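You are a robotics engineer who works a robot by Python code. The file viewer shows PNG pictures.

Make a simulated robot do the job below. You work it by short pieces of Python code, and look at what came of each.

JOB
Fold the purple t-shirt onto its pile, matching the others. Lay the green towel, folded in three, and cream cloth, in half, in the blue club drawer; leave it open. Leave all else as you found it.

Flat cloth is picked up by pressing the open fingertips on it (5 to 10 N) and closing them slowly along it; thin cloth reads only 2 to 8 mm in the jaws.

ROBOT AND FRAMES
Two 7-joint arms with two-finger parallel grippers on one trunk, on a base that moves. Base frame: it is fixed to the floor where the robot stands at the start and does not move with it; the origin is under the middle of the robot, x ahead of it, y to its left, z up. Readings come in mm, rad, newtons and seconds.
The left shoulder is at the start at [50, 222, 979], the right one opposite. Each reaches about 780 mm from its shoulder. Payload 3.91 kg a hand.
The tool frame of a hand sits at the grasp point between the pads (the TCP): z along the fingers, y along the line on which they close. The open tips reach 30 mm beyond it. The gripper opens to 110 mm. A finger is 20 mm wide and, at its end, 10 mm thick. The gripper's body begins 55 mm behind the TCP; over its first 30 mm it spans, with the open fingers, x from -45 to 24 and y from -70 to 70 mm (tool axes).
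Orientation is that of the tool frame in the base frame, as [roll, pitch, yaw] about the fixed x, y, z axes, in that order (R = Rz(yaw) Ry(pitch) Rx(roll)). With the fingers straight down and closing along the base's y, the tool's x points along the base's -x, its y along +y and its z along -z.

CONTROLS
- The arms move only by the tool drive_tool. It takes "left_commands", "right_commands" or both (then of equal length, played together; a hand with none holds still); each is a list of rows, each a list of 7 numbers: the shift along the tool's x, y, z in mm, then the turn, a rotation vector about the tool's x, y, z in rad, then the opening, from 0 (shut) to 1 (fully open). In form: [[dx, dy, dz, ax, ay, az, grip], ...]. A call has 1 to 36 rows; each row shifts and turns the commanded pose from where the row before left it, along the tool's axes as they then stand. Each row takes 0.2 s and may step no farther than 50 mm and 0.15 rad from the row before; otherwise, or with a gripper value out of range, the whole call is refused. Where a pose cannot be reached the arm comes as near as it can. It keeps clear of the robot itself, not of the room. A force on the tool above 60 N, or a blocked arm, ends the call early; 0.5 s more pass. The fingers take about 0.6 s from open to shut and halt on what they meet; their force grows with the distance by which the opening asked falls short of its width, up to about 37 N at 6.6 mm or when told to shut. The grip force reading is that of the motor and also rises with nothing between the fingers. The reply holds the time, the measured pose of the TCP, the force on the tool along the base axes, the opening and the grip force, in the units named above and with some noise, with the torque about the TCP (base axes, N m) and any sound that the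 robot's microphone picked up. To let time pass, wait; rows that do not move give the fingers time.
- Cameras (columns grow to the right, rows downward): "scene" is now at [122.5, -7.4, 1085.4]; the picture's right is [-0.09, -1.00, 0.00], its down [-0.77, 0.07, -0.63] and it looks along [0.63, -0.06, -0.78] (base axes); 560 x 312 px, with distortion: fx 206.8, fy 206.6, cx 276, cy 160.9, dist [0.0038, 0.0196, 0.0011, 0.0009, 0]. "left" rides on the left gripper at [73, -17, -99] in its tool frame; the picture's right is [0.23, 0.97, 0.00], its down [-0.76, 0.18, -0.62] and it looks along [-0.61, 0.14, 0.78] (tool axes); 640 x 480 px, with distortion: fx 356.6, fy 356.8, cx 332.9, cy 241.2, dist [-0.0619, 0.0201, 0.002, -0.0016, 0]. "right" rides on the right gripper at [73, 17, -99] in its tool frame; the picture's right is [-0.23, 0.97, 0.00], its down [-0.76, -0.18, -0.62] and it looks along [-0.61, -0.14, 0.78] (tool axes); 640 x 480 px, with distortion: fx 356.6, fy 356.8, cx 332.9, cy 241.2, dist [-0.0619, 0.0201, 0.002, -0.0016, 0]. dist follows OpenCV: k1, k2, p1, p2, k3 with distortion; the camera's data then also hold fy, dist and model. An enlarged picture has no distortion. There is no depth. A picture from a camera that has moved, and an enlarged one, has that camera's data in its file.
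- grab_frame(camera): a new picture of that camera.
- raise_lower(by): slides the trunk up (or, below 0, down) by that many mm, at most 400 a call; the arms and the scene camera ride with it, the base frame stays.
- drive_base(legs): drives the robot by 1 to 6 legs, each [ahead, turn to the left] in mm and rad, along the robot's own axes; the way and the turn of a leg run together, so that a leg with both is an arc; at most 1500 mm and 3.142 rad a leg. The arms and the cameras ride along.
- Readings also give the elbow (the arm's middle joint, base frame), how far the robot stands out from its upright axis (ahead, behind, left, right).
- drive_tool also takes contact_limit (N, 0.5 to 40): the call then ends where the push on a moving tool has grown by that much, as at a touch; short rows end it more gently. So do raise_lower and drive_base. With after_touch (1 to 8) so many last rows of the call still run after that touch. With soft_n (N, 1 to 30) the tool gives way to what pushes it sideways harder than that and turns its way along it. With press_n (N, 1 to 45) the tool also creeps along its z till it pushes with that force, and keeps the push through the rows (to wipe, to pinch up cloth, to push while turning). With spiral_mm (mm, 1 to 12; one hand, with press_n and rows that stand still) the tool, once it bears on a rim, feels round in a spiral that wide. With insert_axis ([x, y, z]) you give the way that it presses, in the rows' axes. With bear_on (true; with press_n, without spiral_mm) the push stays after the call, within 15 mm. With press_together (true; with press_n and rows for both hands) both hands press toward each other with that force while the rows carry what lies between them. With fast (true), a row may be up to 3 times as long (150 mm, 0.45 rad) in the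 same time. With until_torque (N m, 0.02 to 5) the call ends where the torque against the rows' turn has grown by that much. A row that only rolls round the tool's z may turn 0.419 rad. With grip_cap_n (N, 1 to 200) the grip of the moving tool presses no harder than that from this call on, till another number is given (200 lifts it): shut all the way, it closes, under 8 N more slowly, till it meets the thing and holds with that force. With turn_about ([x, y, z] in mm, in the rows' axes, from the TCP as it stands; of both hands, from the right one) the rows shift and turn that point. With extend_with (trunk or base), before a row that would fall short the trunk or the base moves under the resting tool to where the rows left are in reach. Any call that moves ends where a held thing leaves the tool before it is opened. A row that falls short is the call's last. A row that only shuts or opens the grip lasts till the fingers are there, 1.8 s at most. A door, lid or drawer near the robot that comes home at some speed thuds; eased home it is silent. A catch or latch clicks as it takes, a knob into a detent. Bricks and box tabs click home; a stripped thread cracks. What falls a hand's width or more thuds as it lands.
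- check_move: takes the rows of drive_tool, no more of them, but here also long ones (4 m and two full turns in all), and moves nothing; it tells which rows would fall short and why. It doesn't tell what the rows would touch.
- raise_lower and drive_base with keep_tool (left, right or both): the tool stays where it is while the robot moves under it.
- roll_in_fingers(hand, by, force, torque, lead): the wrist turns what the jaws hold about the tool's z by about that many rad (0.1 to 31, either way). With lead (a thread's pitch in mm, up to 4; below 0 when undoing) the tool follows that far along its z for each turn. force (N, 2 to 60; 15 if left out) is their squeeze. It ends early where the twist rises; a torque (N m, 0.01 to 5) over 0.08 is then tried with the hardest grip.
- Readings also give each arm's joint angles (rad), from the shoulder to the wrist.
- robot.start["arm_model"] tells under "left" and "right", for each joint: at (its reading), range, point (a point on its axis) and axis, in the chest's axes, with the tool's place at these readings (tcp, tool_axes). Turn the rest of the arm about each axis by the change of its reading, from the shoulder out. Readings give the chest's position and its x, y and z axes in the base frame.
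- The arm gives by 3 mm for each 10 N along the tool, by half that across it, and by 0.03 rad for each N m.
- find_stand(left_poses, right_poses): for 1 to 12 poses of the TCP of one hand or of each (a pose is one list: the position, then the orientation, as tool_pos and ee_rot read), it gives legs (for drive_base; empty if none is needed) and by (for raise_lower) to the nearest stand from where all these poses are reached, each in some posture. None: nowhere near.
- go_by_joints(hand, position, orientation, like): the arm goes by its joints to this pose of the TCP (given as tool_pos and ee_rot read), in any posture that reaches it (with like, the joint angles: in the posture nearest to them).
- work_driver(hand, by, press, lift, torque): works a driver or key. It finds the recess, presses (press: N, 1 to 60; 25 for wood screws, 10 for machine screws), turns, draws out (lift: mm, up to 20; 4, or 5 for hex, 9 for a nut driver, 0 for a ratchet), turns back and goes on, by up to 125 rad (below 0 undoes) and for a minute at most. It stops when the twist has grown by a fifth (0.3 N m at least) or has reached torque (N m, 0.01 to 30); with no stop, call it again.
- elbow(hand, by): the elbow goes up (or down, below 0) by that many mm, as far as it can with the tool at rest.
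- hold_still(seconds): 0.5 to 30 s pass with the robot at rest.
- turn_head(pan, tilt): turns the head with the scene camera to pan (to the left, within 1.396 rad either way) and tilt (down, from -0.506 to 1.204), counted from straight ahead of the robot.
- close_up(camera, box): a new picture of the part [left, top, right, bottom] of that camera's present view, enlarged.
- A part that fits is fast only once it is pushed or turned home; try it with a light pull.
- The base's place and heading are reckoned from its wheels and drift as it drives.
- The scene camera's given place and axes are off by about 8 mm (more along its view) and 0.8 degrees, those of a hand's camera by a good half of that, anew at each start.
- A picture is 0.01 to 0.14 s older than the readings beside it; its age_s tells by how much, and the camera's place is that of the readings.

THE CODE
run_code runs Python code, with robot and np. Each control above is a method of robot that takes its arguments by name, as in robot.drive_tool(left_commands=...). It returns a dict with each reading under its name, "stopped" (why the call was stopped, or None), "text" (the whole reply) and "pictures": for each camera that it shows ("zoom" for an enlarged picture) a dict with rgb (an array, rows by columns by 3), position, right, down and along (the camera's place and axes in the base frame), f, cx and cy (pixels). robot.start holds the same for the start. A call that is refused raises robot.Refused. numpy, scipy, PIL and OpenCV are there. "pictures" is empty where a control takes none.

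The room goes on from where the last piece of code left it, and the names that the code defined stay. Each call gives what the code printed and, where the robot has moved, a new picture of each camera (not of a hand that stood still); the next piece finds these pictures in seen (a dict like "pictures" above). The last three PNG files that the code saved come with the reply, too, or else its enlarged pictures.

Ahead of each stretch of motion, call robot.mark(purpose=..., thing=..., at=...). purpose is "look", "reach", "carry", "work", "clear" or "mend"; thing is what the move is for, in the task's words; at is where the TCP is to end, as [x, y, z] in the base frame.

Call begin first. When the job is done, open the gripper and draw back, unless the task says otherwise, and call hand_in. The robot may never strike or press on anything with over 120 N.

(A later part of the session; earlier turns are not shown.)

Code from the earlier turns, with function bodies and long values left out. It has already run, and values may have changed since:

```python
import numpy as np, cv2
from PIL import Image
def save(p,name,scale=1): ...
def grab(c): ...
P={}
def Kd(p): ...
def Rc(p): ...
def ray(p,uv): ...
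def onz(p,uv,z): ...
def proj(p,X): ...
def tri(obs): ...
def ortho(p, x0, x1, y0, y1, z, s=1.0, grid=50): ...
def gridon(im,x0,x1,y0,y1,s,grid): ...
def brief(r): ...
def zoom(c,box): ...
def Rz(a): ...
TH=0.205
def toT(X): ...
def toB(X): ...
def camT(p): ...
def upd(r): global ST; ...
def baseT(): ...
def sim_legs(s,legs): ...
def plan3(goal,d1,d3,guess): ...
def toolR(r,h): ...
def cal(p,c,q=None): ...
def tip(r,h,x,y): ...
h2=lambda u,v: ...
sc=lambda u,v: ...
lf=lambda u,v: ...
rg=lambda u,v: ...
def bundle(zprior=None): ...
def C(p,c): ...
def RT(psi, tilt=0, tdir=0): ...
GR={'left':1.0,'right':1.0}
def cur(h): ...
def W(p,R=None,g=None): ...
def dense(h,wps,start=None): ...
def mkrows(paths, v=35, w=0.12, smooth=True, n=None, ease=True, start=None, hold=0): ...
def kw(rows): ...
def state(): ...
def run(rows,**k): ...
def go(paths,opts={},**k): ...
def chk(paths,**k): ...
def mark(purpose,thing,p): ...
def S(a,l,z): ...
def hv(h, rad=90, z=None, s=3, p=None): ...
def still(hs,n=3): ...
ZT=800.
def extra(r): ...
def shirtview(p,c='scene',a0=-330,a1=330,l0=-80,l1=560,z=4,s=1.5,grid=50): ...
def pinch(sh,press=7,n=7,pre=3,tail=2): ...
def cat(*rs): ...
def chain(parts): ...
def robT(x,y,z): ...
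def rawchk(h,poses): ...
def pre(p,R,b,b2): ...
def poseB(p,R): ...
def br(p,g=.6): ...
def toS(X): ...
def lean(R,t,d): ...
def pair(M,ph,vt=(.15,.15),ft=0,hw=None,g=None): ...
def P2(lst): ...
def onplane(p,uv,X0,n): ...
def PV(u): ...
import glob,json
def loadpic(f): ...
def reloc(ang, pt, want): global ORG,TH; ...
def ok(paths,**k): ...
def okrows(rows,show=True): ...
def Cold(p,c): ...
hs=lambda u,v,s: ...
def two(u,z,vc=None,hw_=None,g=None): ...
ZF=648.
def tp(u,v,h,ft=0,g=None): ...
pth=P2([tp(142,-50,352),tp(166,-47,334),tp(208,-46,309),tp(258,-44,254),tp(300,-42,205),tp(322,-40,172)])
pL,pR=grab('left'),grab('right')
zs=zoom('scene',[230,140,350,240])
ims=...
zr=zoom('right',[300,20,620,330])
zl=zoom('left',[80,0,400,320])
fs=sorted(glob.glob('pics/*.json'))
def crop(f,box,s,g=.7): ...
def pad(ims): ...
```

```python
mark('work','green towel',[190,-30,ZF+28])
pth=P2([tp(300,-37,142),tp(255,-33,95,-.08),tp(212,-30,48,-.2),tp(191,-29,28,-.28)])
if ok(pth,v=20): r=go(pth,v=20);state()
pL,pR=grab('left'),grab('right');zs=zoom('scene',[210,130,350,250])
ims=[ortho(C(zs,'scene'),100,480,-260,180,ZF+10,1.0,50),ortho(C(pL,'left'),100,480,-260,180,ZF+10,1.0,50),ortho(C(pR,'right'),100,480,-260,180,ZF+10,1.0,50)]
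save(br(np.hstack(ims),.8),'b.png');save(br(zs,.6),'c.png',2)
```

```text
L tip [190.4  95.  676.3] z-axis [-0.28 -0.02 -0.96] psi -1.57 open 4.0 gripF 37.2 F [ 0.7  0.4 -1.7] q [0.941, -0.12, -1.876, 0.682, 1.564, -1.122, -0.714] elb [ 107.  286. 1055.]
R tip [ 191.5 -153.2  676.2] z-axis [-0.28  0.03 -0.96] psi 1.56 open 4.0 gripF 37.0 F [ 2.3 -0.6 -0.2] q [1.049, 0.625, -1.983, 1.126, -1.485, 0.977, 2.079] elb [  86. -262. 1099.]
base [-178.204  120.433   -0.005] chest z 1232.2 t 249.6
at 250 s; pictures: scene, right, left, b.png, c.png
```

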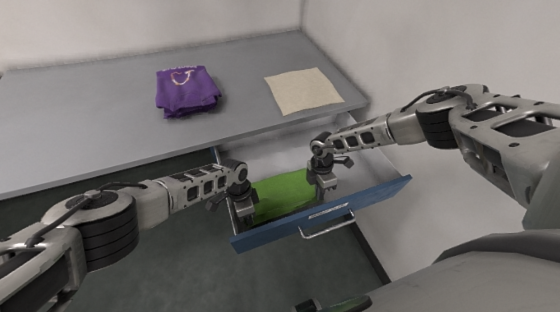

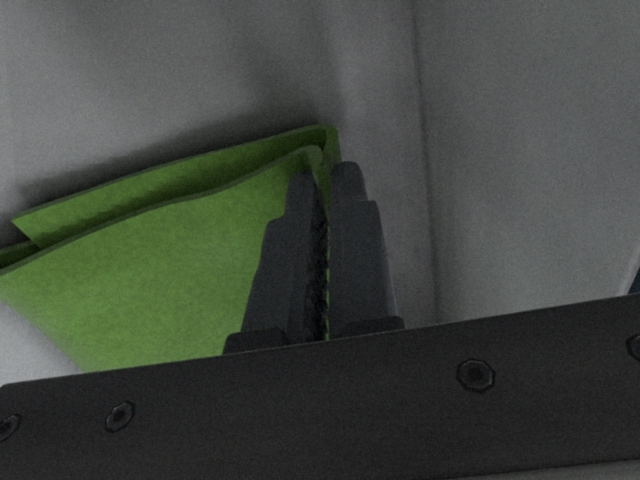

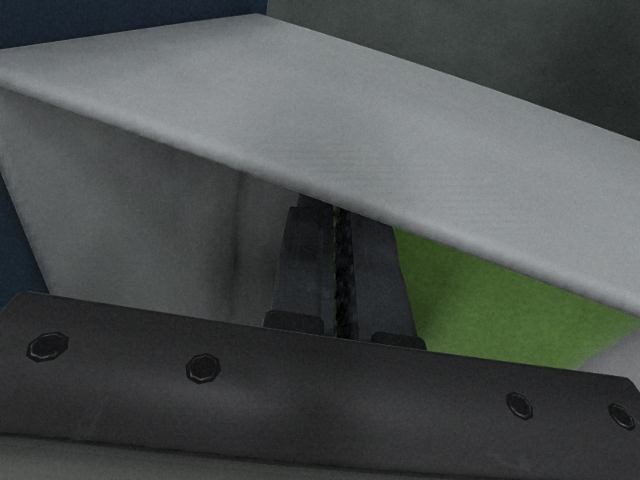

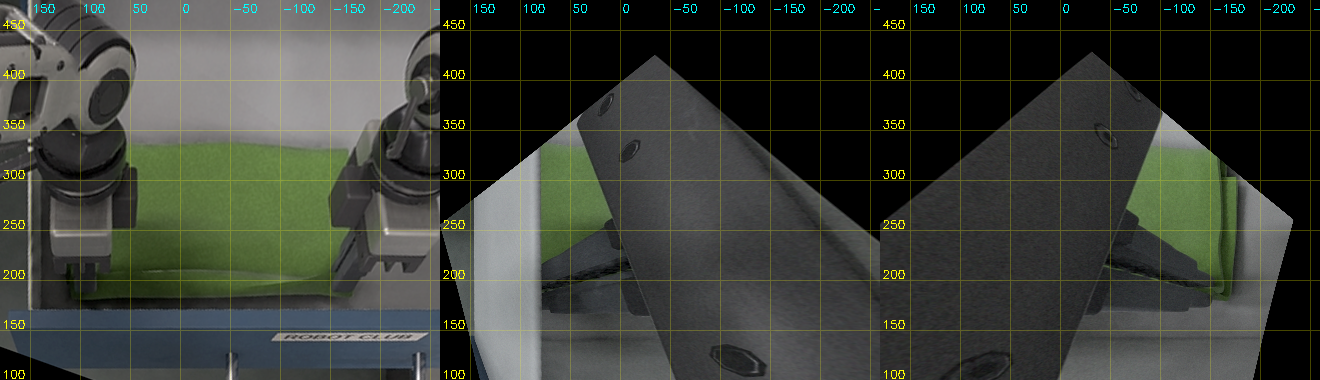

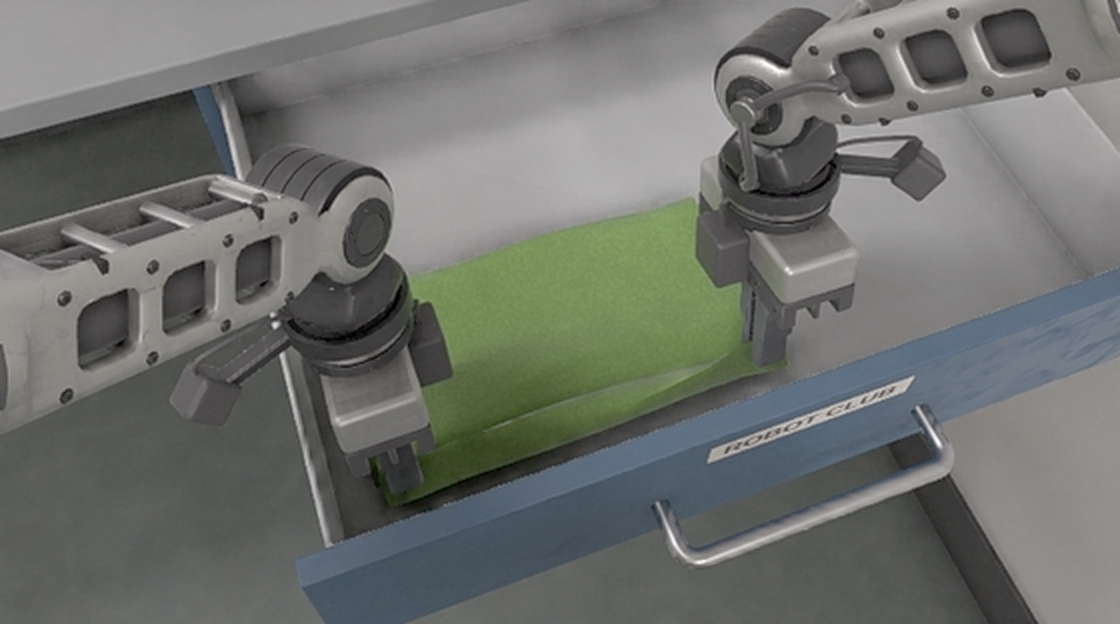

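```python
b=baseT();goal=np.array([-45,62,-0.38])
L,path=plan3(goal,20,30,[-0.45,100]);print(L)
RLc=RT(0,.5,0);RRc=RT(np.pi,.55,0);g4=46/110
pl,Rl=pre(np.array([470,-160,900.]),RLc,b,goal);pr,Rr=pre(np.array([470,-355,900.]),RRc,b,goal);print(pl,pr)
a=tp(186,-29,29,-.28,g=.22);c=tp(180,-29,50,-.25,g=.24);d=tp(195,-29,170,-.05,g=.3)
rows=chain([(P2([a]),dict(n=3)),({'left':[c['left'],d['left'],W(pl,Rl,g4)],'right':[c['right'],d['right'],W(pr,Rr,g4)]},dict(v=32,w=.14))])
if okrows(rows):
    mark('clear','green towel',pl);r=run(rows);state()
    zs=zoom('scene',[210,130,350,250]);save(br(zs,.6),'c.png',2)
    save(br(ortho(C(zs,'scene'),100,480,-260,180,ZF+12,2.0,50),.8),'b.png')
```

```text
[[20.0, -0.4459], [96.0, 0.0], [30.0, 0.0709]]
[382.319 102.49  900.   ] [453.743 -78.959 900.   ]
L tip [382.4 103.1 899.6] z-axis [ 0.44  0.18 -0.88] psi 0.38 open 45.0 gripF 0.0 F [-3.8  0.1  0.7] q [1.351, -0.016, -1.74, 1.14, 0.927, -1.36, 1.688] elb [ 163.  317. 1164.]
R tip [453.5 -78.6 900.8] z-axis [ 0.49  0.19 -0.85] psi -2.77 open 45.0 gripF 0.0 F [-0.9  0.4 -1. ] q [1.529, 0.611, -2.018, 1.271, -1.71, 0.588, 0.438] elb [ 125. -259. 1213.]
base [-178.204  120.433   -0.005] chest z 1232.3 t 254.8
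at 255 s; pictures: scene, right, left, c.png, b.png
```

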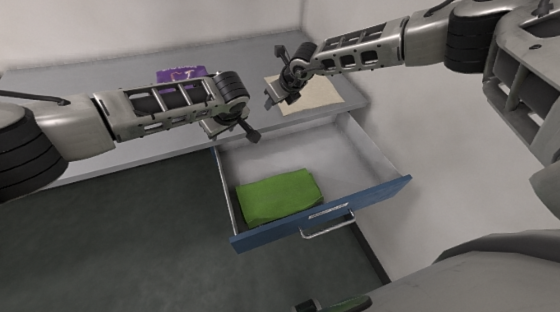

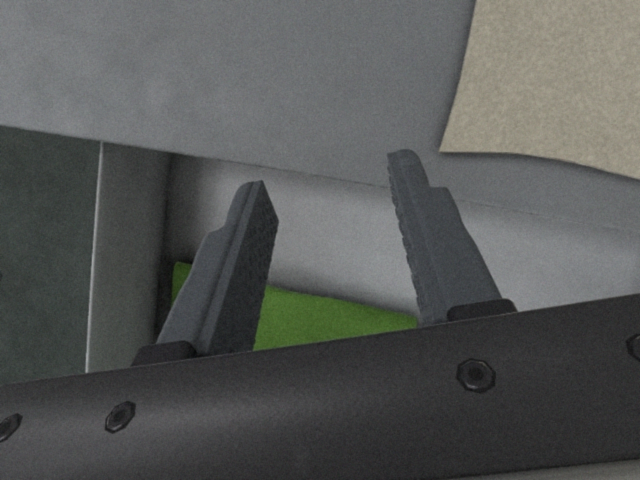

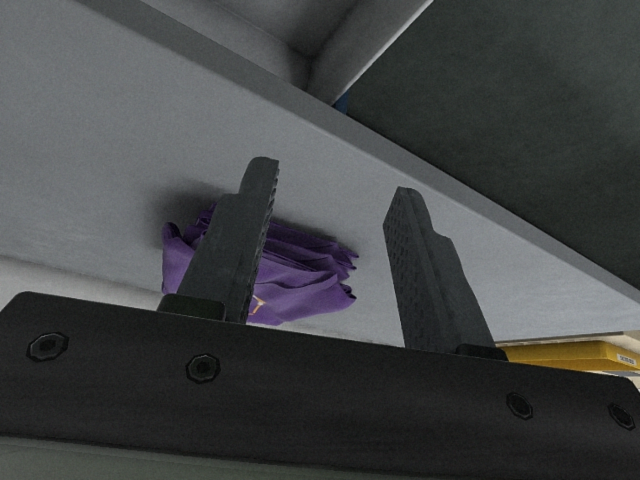

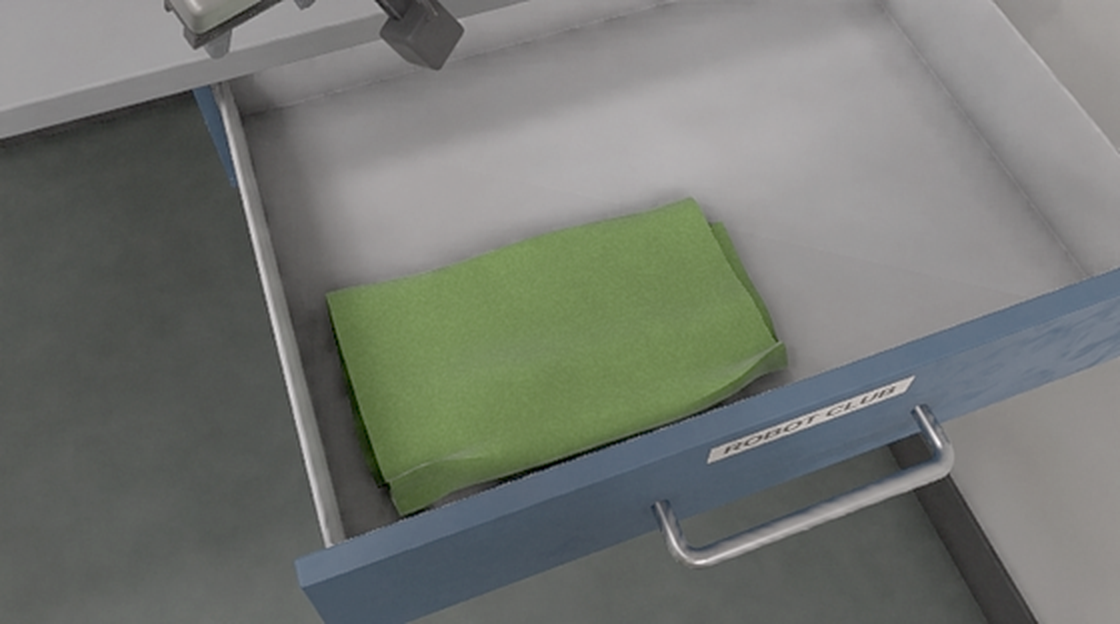

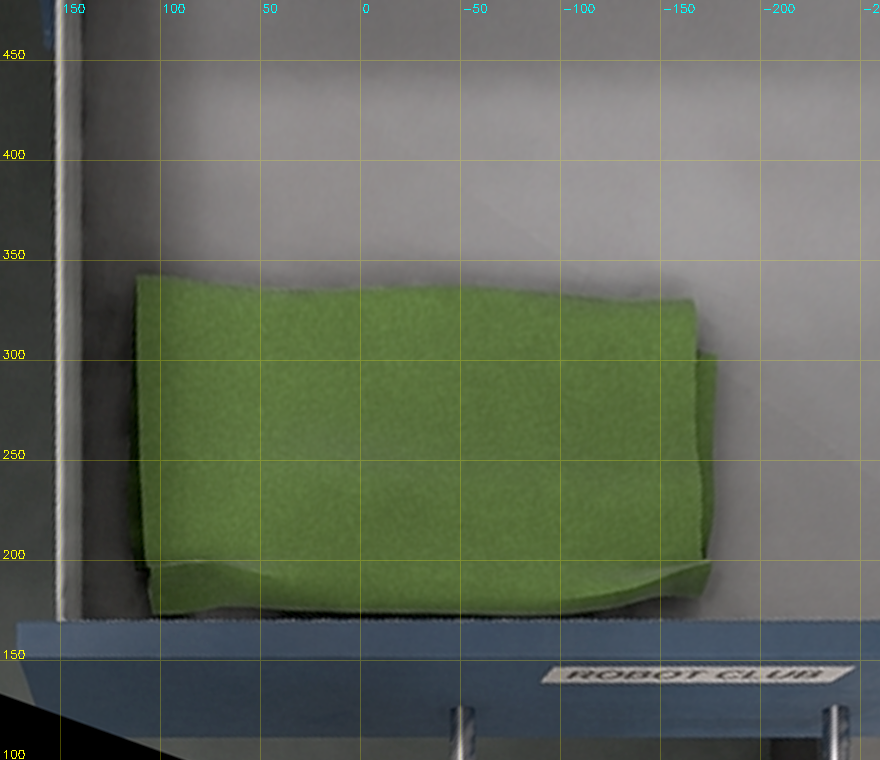

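```python
mark('reach','cream cloth',[470,-160,900])
r=upd(robot.drive_base(legs=L));extra(r)
r=upd(robot.turn_head(pan=-0.12,tilt=0.95));state()
pL,pR=grab('left'),grab('right');P['s18']=grab('scene')
ims=[ortho(C(P['s18'],'scene'),400,800,-480,-60,ZT+3,1.05,50),ortho(C(pL,'left'),400,800,-480,-60,ZT+3,1.05,50),ortho(C(pR,'right'),400,800,-480,-60,ZT+3,1.05,50)]
save(br(np.hstack(ims),.9),'b.png')
```

```text
> the trunk leant on something, up to 7 N
L tip [ 470.3 -154.4  900. ] z-axis [ 0.48  0.   -0.88] psi 0.01 open 45.0 gripF 0.1 F [-0.6  0.4 -1.6] q [1.351, -0.012, -1.74, 1.145, 0.923, -1.361, 1.689] elb [ 344.  124. 1164.]
R tip [ 470.7 -350.3  900.6] z-axis [ 0.53  0.   -0.85] psi -3.14 open 45.0 gripF 0.1 F [-1.   0.9  0.9] q [1.529, 0.613, -2.018, 1.274, -1.716, 0.588, 0.443] elb [ 100. -400. 1213.]
base [-42.631  64.418  -0.372] chest z 1232.3 t 263.3
at 263 s; pictures: scene, right, left, b.png
```

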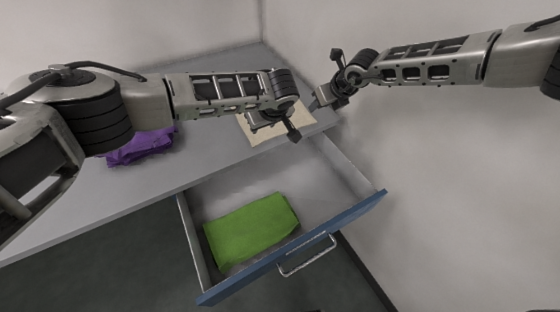

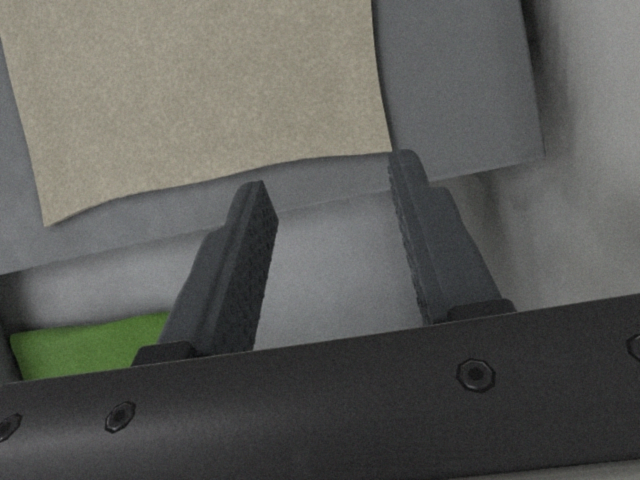

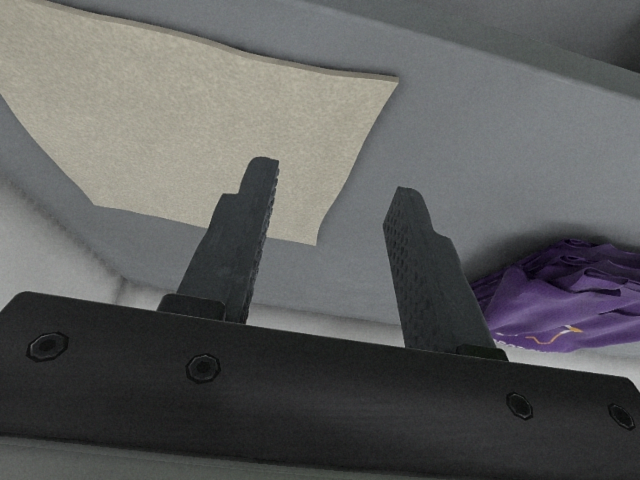

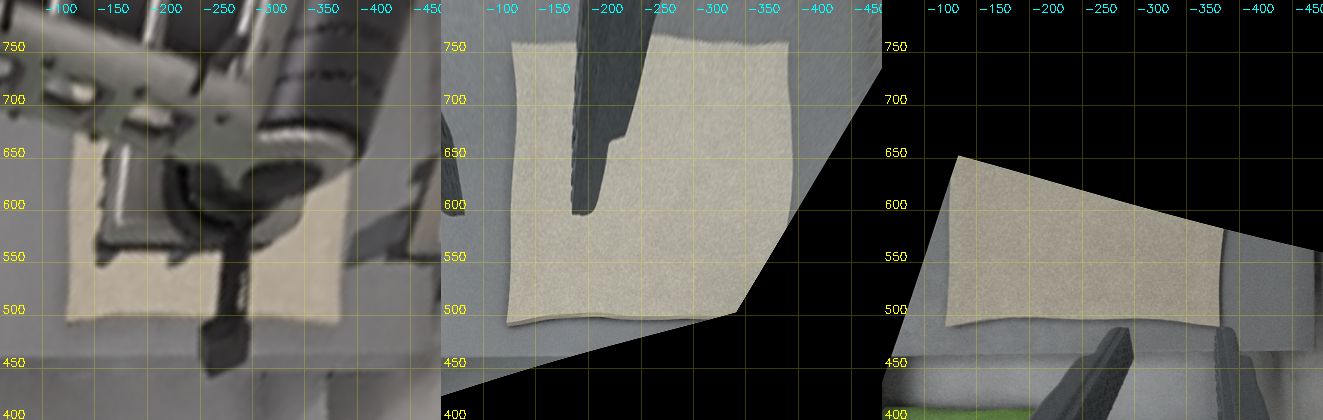

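```python
cs=C(P['s18'],'scene')
print('panel top corners',onz(cs,[(197,303),(199,295),(383,188),(388,192)],772))
print('table edge',onz(cs,[(0,263),(170,192),(340,122)],ZT))
save(br(ortho(cs,0,560,-480,260,772,1.4,50),.8),'a.png')
save(br(ortho(cs,100,560,-450,200,ZF+12,1.4,50),.8),'b.png')
r2=robot.hold_still(seconds=0.5);print(r2['text'][-400:])
```

```text
panel top corners [[ 164.241  159.895  772.   ]
 [ 176.616  152.154  772.   ]
 [ 183.716 -417.402  772.   ]
 [ 166.765 -420.61   772.   ]]
table edge [[ 448.674  508.05   800.   ]
 [ 452.85   151.456  800.   ]
 [ 453.892 -457.829  800.   ]]
t_finger_force: 0.0
right_joint angles: [1.529, 0.613, -2.018, 1.274, -1.716, 0.588, 0.443]
right_elbow: [345.0, -349.0, 1213.0]
trunk travel left (down, up): [-474.0, 8.0]
robot x, y, heading: [76.4, 55.6, -0.084]
stands out: [650.0, 290.0, 290.0, 450.0]
chest position: [75.0, 54.0, 1232.3]
chest axes: [[0.9963, -0.0862, 0.0], [0.0862, 0.9963, 0.0], [0.0, 0.0, 1.0]]
head pan, tilt: [-0.12, 0.951]
at 264 s; pictures: scene, a.png, b.png
```

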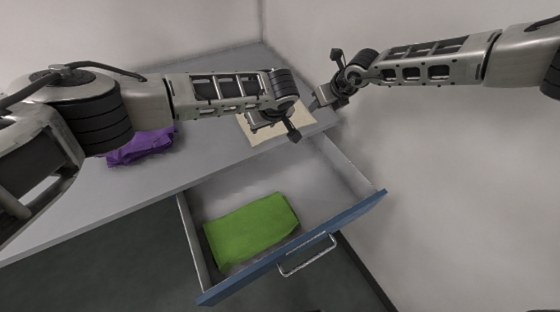

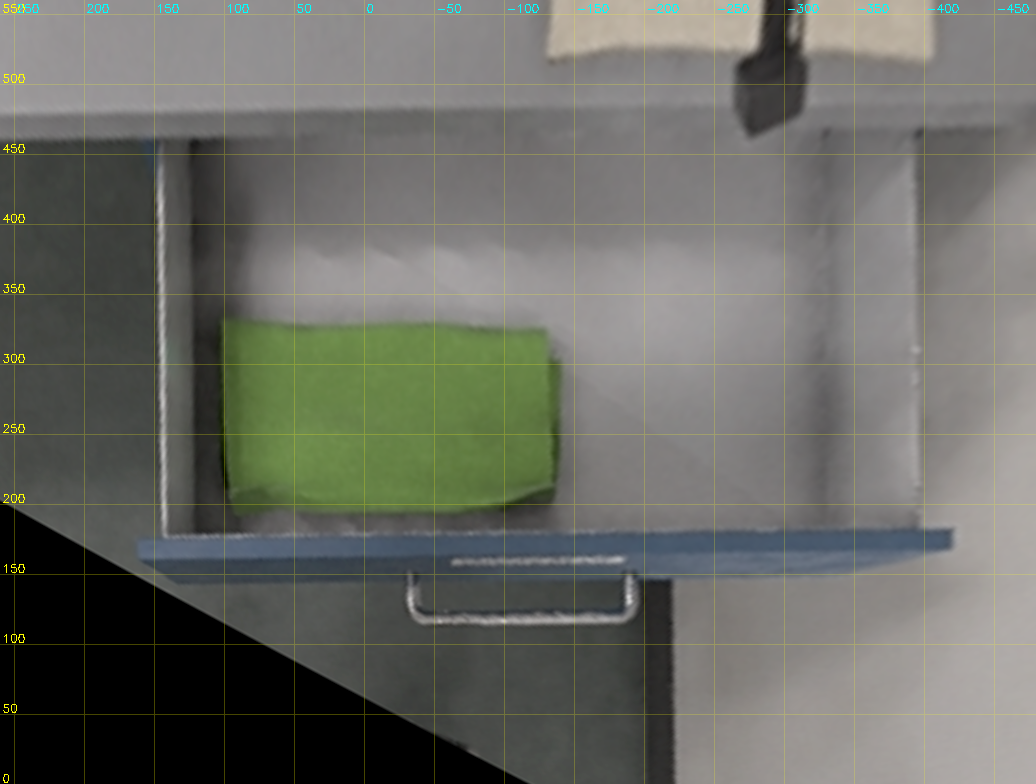

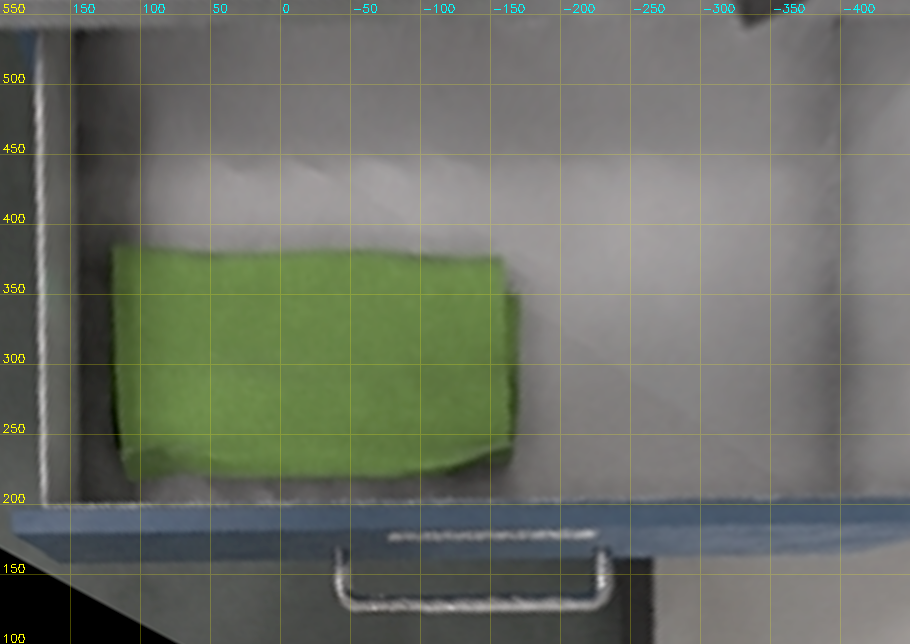

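```python
def robcam(f,c,chestB):
    # camera in the robot's own frame, given odometry x,y,heading
    q=cal(loadpic('pics/'+f+'.json'),c);x,y,h=chestB
    q['position']=(np.array(q['position'])-[x,y,0])@Rz(h)
    for k in('right','down','along'): q[k]=np.array(q[k])@Rz(h)
    return q
def sideview(q,y,x0=-250,x1=350,z0=0,z1=1000,s=.7):
    # view on the plane y=const: picture up = z, picture left = x
    M=np.array([[0,0,1],[1,0,0],[0,1,0.]]);p=dict(q)
    p['position']=M@q['position']
    for k in('right','down','along'): p[k]=M@q[k]
    return br(ortho(p,z0,z1,x0,x1,y,s,100),.6)
def basefrom(f):
    d=json.load(open('pics/'+f+'.json'));return d
# odometry of those two stands, from the scene camera records
def standB(fs,pan):
    d=basefrom(fs);al=np.array(d['along']);h=np.arctan2(al[1],al[0])-pan;return h
bA=toB([-178.2,120.4,0]);hA=-0.005+TH
qa=robcam('283_right','right',(bA[0],bA[1],hA));qb=robcam('266_left','left',(bA[0],bA[1],hA));qc=robcam('266_right','right',(bA[0],bA[1],hA));qd=robcam('283_left','left',(bA[0],bA[1],hA))
print('left knee inner face',tri([(qa,(497,185)),(qc,(502,68))]))
mir=lambda q:{**q,**{k:np.array(q[k])*[1,-1,1] for k in('position','right','down','along')}}
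print(ray(qa,(504,66)),qa['position'],ray(qb,(160,66)),qb['position'])
save(np.hstack([sideview(qa,-170),sideview(qa,70),sideview(qc,70)]),'a.png')
```

```text
left knee inner face (array([ 61.192,  90.442, 465.51 ]), [np.float64(1.0605651510726914), np.float64(1.0605651510727638)])
[[-0.35   0.298 -0.888]] [ 318.672 -370.303 1110.374] [[-0.356 -0.298 -0.886]] [ 385.908  195.374 1303.913]
at 264 s; pictures: a.png
```

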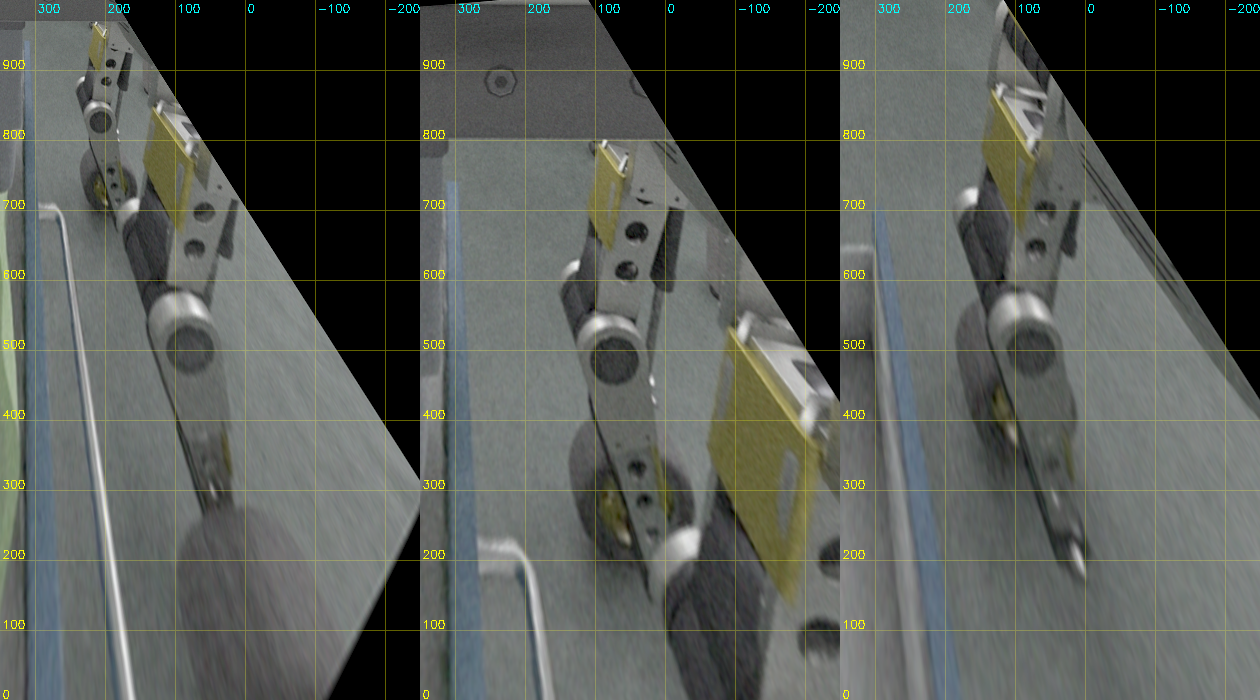

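```python
import inspect
state()
ps=grab('scene'); pl=grab('left'); pr=grab('right')
save(ps['rgb'],'a.png',2); save(pl['rgb'],'b.png',1); save(pr['rgb'],'c.png',1)
```

```text
L tip [ 470.3 -154.4  900. ] z-axis [ 0.48  0.   -0.88] psi 0.01 open 45.0 gripF 0.1 F [-0.6  0.4 -1.6] q [1.351, -0.012, -1.74, 1.145, 0.923, -1.361, 1.689] elb [ 344.  124. 1164.]
R tip [ 470.7 -350.3  900.6] z-axis [ 0.53  0.   -0.85] psi -3.14 open 45.0 gripF 0.1 F [-1.   0.9  0.9] q [1.529, 0.613, -2.018, 1.274, -1.716, 0.588, 0.443] elb [ 100. -400. 1213.]
base [-42.631  64.418  -0.372] chest z 1232.3 t 263.3
at 264 s; pictures: a.png, b.png, c.png
```

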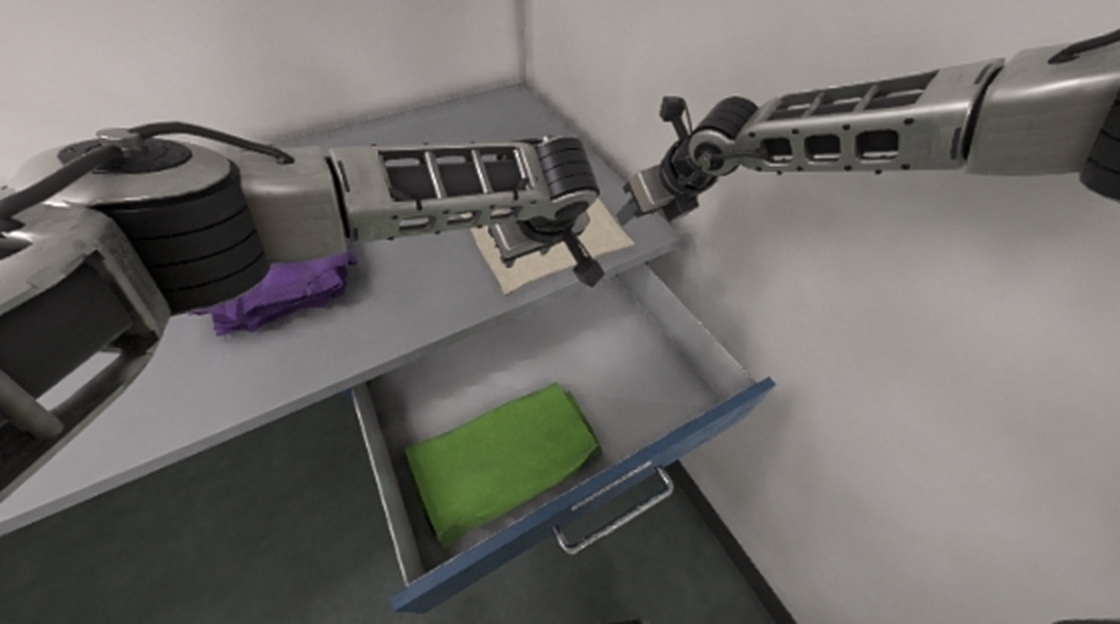

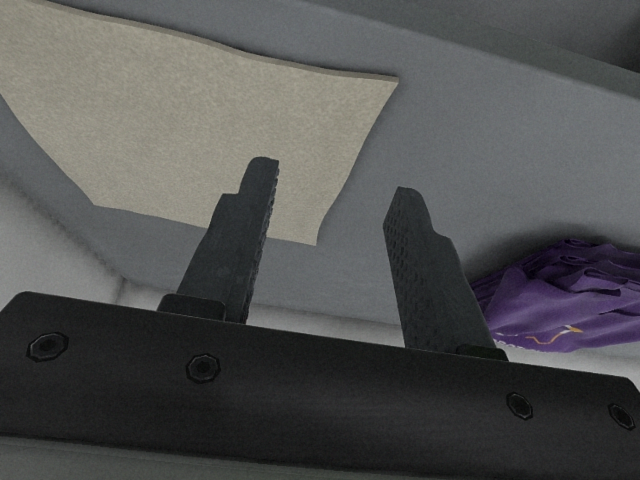

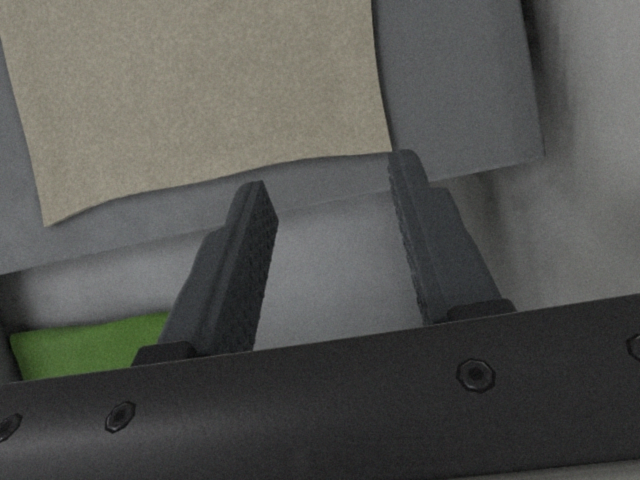

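```python
a=ortho(C(pl,'left'),440,800,-420,-80,ZT+4,2,20); b=ortho(C(pr,'right'),440,800,-420,-80,ZT+4,2,20)
save(np.hstack([a,b]),'a.png')
save(ortho(C(ps,'scene'),140,600,-440,180,ZF+8,1.6,50),'b.png')
for sp in (190,165,150,144,136):
    for tl in (0.55,):
        P={'left':[W([508,-252+sp/2,806],RT(0,tl,0),0.3)],'right':[W([508,-252-sp/2,806],RT(np.pi,tl,0),0.3)]}
        print(sp,tl,ok(P))
```

```text
190 0.55 True
165 0.55 True
150 0.55 True
144 0.55 True
136 0.55 True
at 264 s; pictures: scene, a.png, b.png
```

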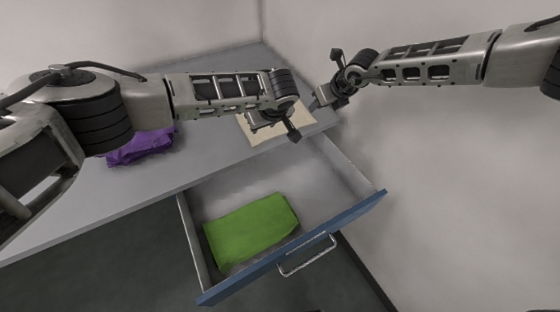

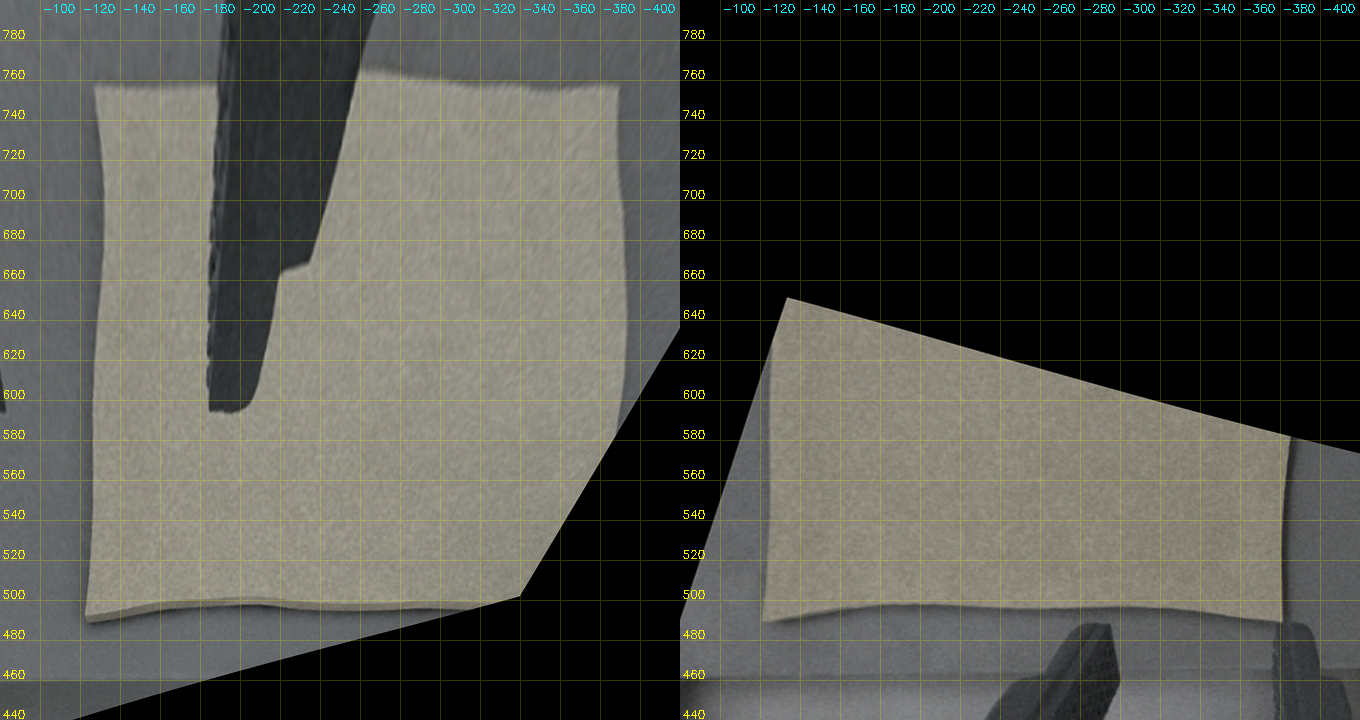

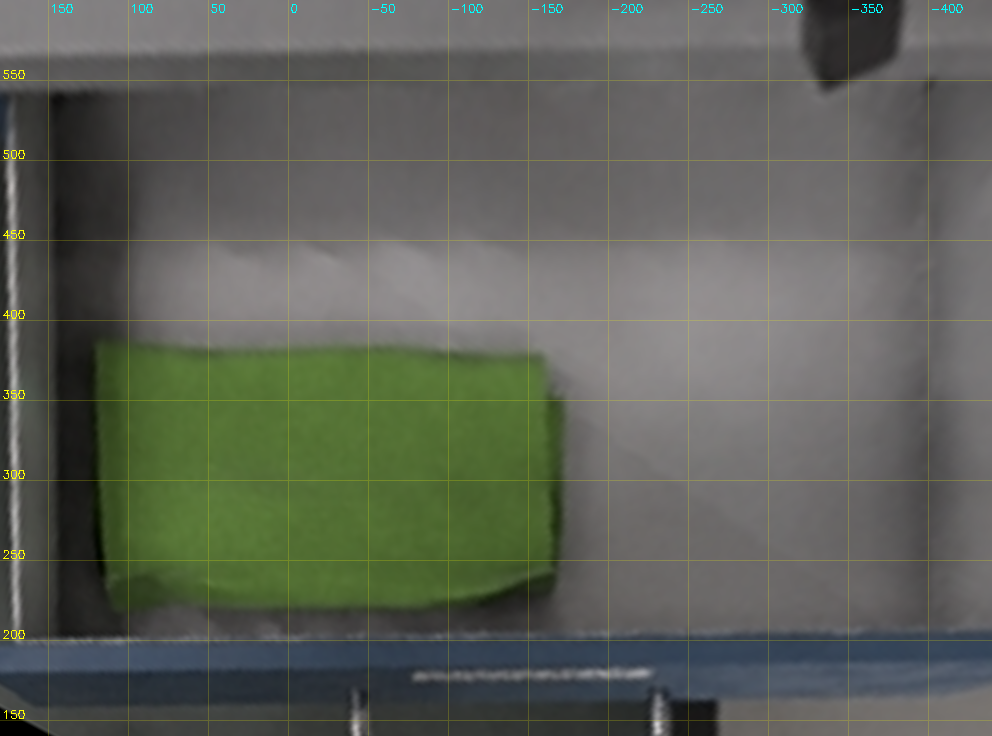

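```python
for sp in (128,120,110,100,80):
    P={'left':[W([508,-252+sp/2,806],RT(0,.55,0),0.)],'right':[W([508,-252-sp/2,806],RT(np.pi,.55,0),0.)]}
    print(sp,ok(P))
def HH(u,z,tl,vc=-256,sp=152,g=0.,lr=0.,ll=0.,du=0):
    return {'left':W([u+du,vc+sp/2,z],lean(RT(0,tl,0),ll,-np.pi/2),g),'right':W([u-du,vc-sp/2,z],lean(RT(np.pi,tl,0),lr,-np.pi/2),g)}
path=[HH(508,806,.55),HH(500,880,.55),HH(450,1000,.45),HH(330,1030,.3),HH(310,930,.25),HH(380,860,.4),HH(440,790,.5),HH(400,740,.4),HH(345,685,.3)]
for i in range(2,len(path)+1):
    print(i,ok(P2(path[:i])))
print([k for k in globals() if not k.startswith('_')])
```

```text
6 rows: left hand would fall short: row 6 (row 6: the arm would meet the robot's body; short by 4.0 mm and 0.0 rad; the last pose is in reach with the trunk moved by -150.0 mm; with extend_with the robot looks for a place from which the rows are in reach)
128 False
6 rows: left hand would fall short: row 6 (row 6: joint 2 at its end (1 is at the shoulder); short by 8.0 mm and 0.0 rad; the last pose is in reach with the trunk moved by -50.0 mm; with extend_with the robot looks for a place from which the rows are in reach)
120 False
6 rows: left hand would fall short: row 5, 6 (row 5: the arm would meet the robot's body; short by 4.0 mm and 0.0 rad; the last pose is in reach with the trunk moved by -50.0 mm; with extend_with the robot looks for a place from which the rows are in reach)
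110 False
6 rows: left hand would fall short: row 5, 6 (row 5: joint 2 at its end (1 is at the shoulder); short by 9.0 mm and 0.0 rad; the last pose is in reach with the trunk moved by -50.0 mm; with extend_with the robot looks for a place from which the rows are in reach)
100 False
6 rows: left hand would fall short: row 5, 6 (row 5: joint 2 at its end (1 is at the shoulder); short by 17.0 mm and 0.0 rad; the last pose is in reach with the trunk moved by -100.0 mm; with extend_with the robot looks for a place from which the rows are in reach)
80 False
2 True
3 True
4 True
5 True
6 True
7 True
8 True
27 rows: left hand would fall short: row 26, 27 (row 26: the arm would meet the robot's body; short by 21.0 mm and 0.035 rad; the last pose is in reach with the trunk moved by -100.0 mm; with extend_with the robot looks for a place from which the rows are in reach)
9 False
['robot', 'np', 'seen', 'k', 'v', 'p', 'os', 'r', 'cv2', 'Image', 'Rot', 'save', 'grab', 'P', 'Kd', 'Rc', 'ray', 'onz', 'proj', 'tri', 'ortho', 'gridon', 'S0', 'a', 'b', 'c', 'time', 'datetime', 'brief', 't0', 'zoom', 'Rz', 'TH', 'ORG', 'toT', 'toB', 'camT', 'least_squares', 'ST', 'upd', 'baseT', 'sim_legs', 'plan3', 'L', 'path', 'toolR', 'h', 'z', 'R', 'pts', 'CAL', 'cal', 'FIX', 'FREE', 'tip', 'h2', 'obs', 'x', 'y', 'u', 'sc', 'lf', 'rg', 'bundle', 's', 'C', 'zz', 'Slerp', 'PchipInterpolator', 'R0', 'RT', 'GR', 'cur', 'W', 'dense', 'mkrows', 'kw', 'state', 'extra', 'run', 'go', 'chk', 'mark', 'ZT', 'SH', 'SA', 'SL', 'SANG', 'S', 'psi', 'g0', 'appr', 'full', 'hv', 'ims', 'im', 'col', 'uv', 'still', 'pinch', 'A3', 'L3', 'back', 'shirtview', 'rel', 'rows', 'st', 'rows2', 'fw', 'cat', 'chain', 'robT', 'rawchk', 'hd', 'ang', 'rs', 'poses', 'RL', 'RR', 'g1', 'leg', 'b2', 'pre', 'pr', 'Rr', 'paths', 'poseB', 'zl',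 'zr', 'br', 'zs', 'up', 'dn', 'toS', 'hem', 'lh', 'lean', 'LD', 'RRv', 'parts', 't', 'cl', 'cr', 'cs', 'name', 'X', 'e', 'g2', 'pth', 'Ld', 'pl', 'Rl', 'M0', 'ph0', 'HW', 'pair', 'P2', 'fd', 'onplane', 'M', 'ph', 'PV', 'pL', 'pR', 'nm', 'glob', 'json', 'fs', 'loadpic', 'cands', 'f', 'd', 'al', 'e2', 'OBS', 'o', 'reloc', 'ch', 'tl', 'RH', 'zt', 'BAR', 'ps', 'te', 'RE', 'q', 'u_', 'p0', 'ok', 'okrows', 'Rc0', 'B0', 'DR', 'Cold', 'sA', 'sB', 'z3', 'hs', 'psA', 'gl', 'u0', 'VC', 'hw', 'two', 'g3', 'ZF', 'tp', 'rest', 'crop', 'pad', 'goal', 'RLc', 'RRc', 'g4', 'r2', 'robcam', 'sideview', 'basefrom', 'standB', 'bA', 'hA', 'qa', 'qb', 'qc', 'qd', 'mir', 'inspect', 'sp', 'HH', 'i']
at 264 s; pictures: scene
```

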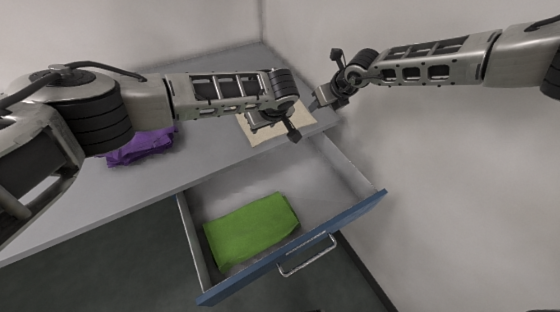

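```python
def Q(u,z,tl,yl,vl,vr,g,ul=0):
    return {'left':W([u+ul,vl,z],RT(yl,tl,yl),g),'right':W([u,vr,z],RT(np.pi,tl,0),g)}
for tl in (.45,.5,.55):
  for yl in (0,-.15,-.25):
    res=[]
    for u,vl in ((514,-178),(520,-184),(526,-190)):
        rows=mkrows(P2([Q(u,806,tl,yl,-159,-346,.4),Q(u,806,tl,yl,vl,-327,0)]),v=20)
        t=robot.check_move(**kw(rows))['text']
        res.append('ok' if 'every row is in reach' in t else t[:5]+t[t.find('short by'):t.find('short by')+14])
    print(tl,yl,res)
for ll in (.2,.3,.4):
    path=[HH(508,806,.55),HH(500,880,.55),HH(450,1000,.45,ll=ll/2),HH(330,1030,.3,ll=ll,lr=.1),HH(310,930,.25,ll=ll,lr=.1),HH(380,860,.4,ll=ll,lr=.15),HH(440,790,.5,ll=ll,lr=.15),HH(400,740,.4,ll=ll,lr=.15),HH(345,680,.3,ll=ll,lr=.15),HH(325,670,.3,ll=ll,lr=.15,vc=-266)]
    print(ll,ok(P2(path)))
```

```text
0.45 0 ['left short by 6.0 m', 'left short by 7.0 m', 'left short by 17.0 ']
0.45 -0.15 ['ok', 'ok', 'left short by 5.0 m']
0.45 -0.25 ['ok', 'ok', 'left short by 6.0 m']
0.5 0 ['ok', 'left short by 9.0 m', 'left short by 14.0 ']
0.5 -0.15 ['ok', 'ok', 'left short by 7.0 m']
0.5 -0.25 ['ok', 'ok', 'ok']
0.55 0 ['ok', 'left short by 7.0 m', 'left short by 10.0 ']
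0.55 -0.15 ['ok', 'ok', 'ok']
0.55 -0.25 ['ok', 'ok', 'ok']
0.2 True
0.3 True
0.4 True
at 264 s; pictures: scene
```

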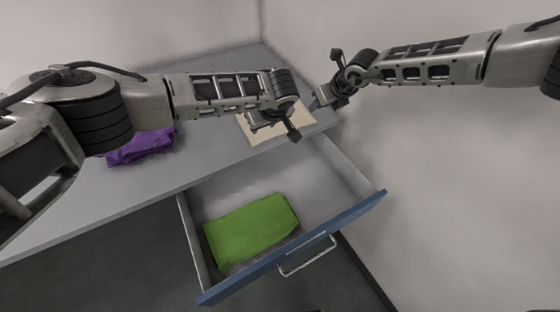

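```python
RLp=RT(-.15,.48,-.15); RRp=RT(np.pi,.48,0)
gp=GR['left']
P={'left':[W([498,-158,850],RLp,gp),W([513,-160,816],RLp,gp)],'right':[W([497,-347,850],RRp,gp),W([510,-345,816],RRp,gp)]}
P_={'left':P['left']+[W([518,-182,806],RLp,0)],'right':P['right']+[W([516,-325,806],RRp,0)]}
if ok(P_):
    mark('reach','cream cloth',[512,-252,816])
    r=go(P,v=28); print(r['stopped']); state()
    save(np.hstack([hv('left',z=ZT+4),hv('right',z=ZT+4)]),'a.png')
```

```text
None
L tip [ 512.7 -160.3  816.1] z-axis [ 0.46 -0.07 -0.89] psi -0.15 open 45.0 gripF 0.0 F [-2.4 -0.4 -0.2] q [1.187, -0.105, -1.754, 0.737, 0.897, -1.04, 1.36] elb [ 317.  105. 1119.]
R tip [ 509.4 -345.   815.3] z-axis [ 0.46  0.   -0.89] psi 3.14 open 45.0 gripF 0.0 F [-0.6  0.4 -0.1] q [1.267, 0.304, -1.876, 0.674, -1.45, 0.62, 0.016] elb [ 150. -328. 1140.]
base [-42.631  64.418  -0.372] chest z 1232.3 t 265.6
at 266 s; pictures: scene, right, left, a.png
```

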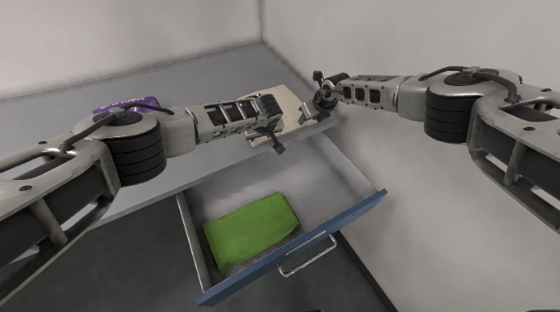

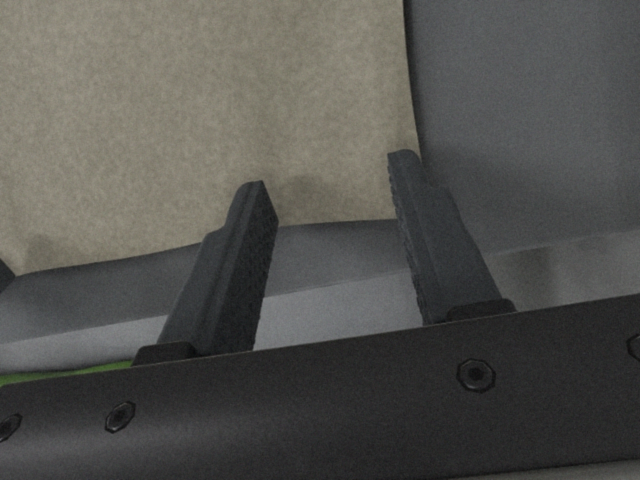

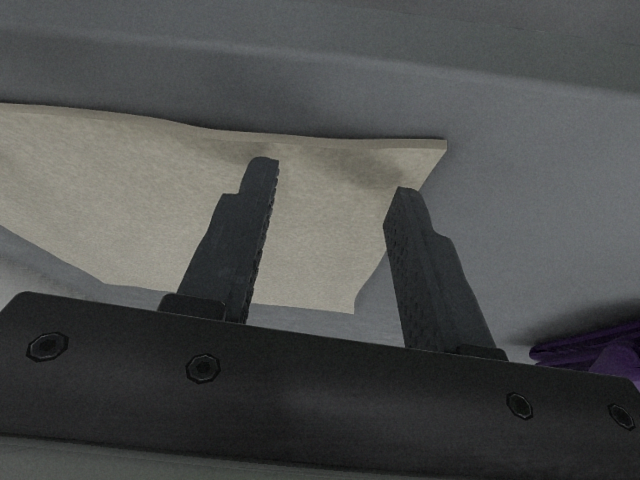

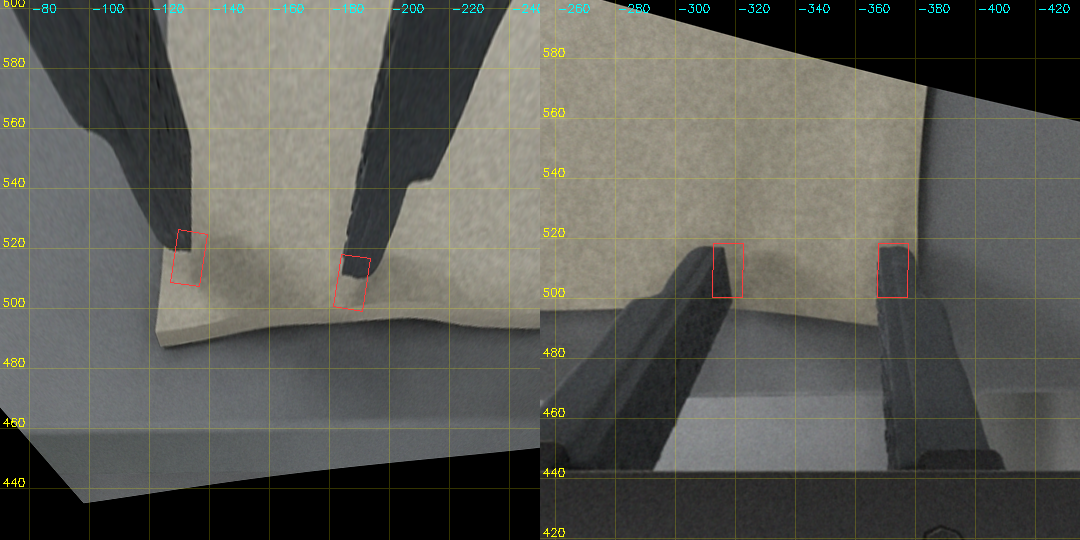

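```python
P={'left':[W([520,-161,811],RLp,gp)],'right':[W([514,-345,811],RRp,gp)]}
P_={'left':P['left']+[W([521,-181,805],RLp,0)],'right':P['right']+[W([517,-325,805],RRp,0)]}
if ok(P_):
    mark('reach','cream cloth',[517,-252,808])
    r=go(P,v=10)
    r=run(still(['left','right'],4),press_n=7); print(r['stopped']); state()
    save(np.hstack([hv('left',z=ZT+4),hv('right',z=ZT+4)]),'a.png')
```

```text
> left_mean force: [-2.33, 0.39, 2.84]
   > right_mean force: [-1.09, -0.44, 1.99]
None
L tip [ 523.1 -161.6  807.6] z-axis [ 0.46 -0.07 -0.89] psi -0.15 open 45.0 gripF 0.0 F [-3.4  1.4  5. ] q [1.161, -0.159, -1.74, 0.595, 0.913, -0.988, 1.281] elb [ 306.   93. 1114.]
R tip [ 516.2 -344.1  808.7] z-axis [ 0.46 -0.   -0.89] psi 3.14 open 45.0 gripF 0.0 F [-1.1  0.1  2.9] q [1.23, 0.241, -1.836, 0.546, -1.408, 0.632, -0.079] elb [ 158. -311. 1129.]
base [-42.631  64.418  -0.372] chest z 1232.4 t 267.4
at 267 s; pictures: scene, right, left, a.png
```

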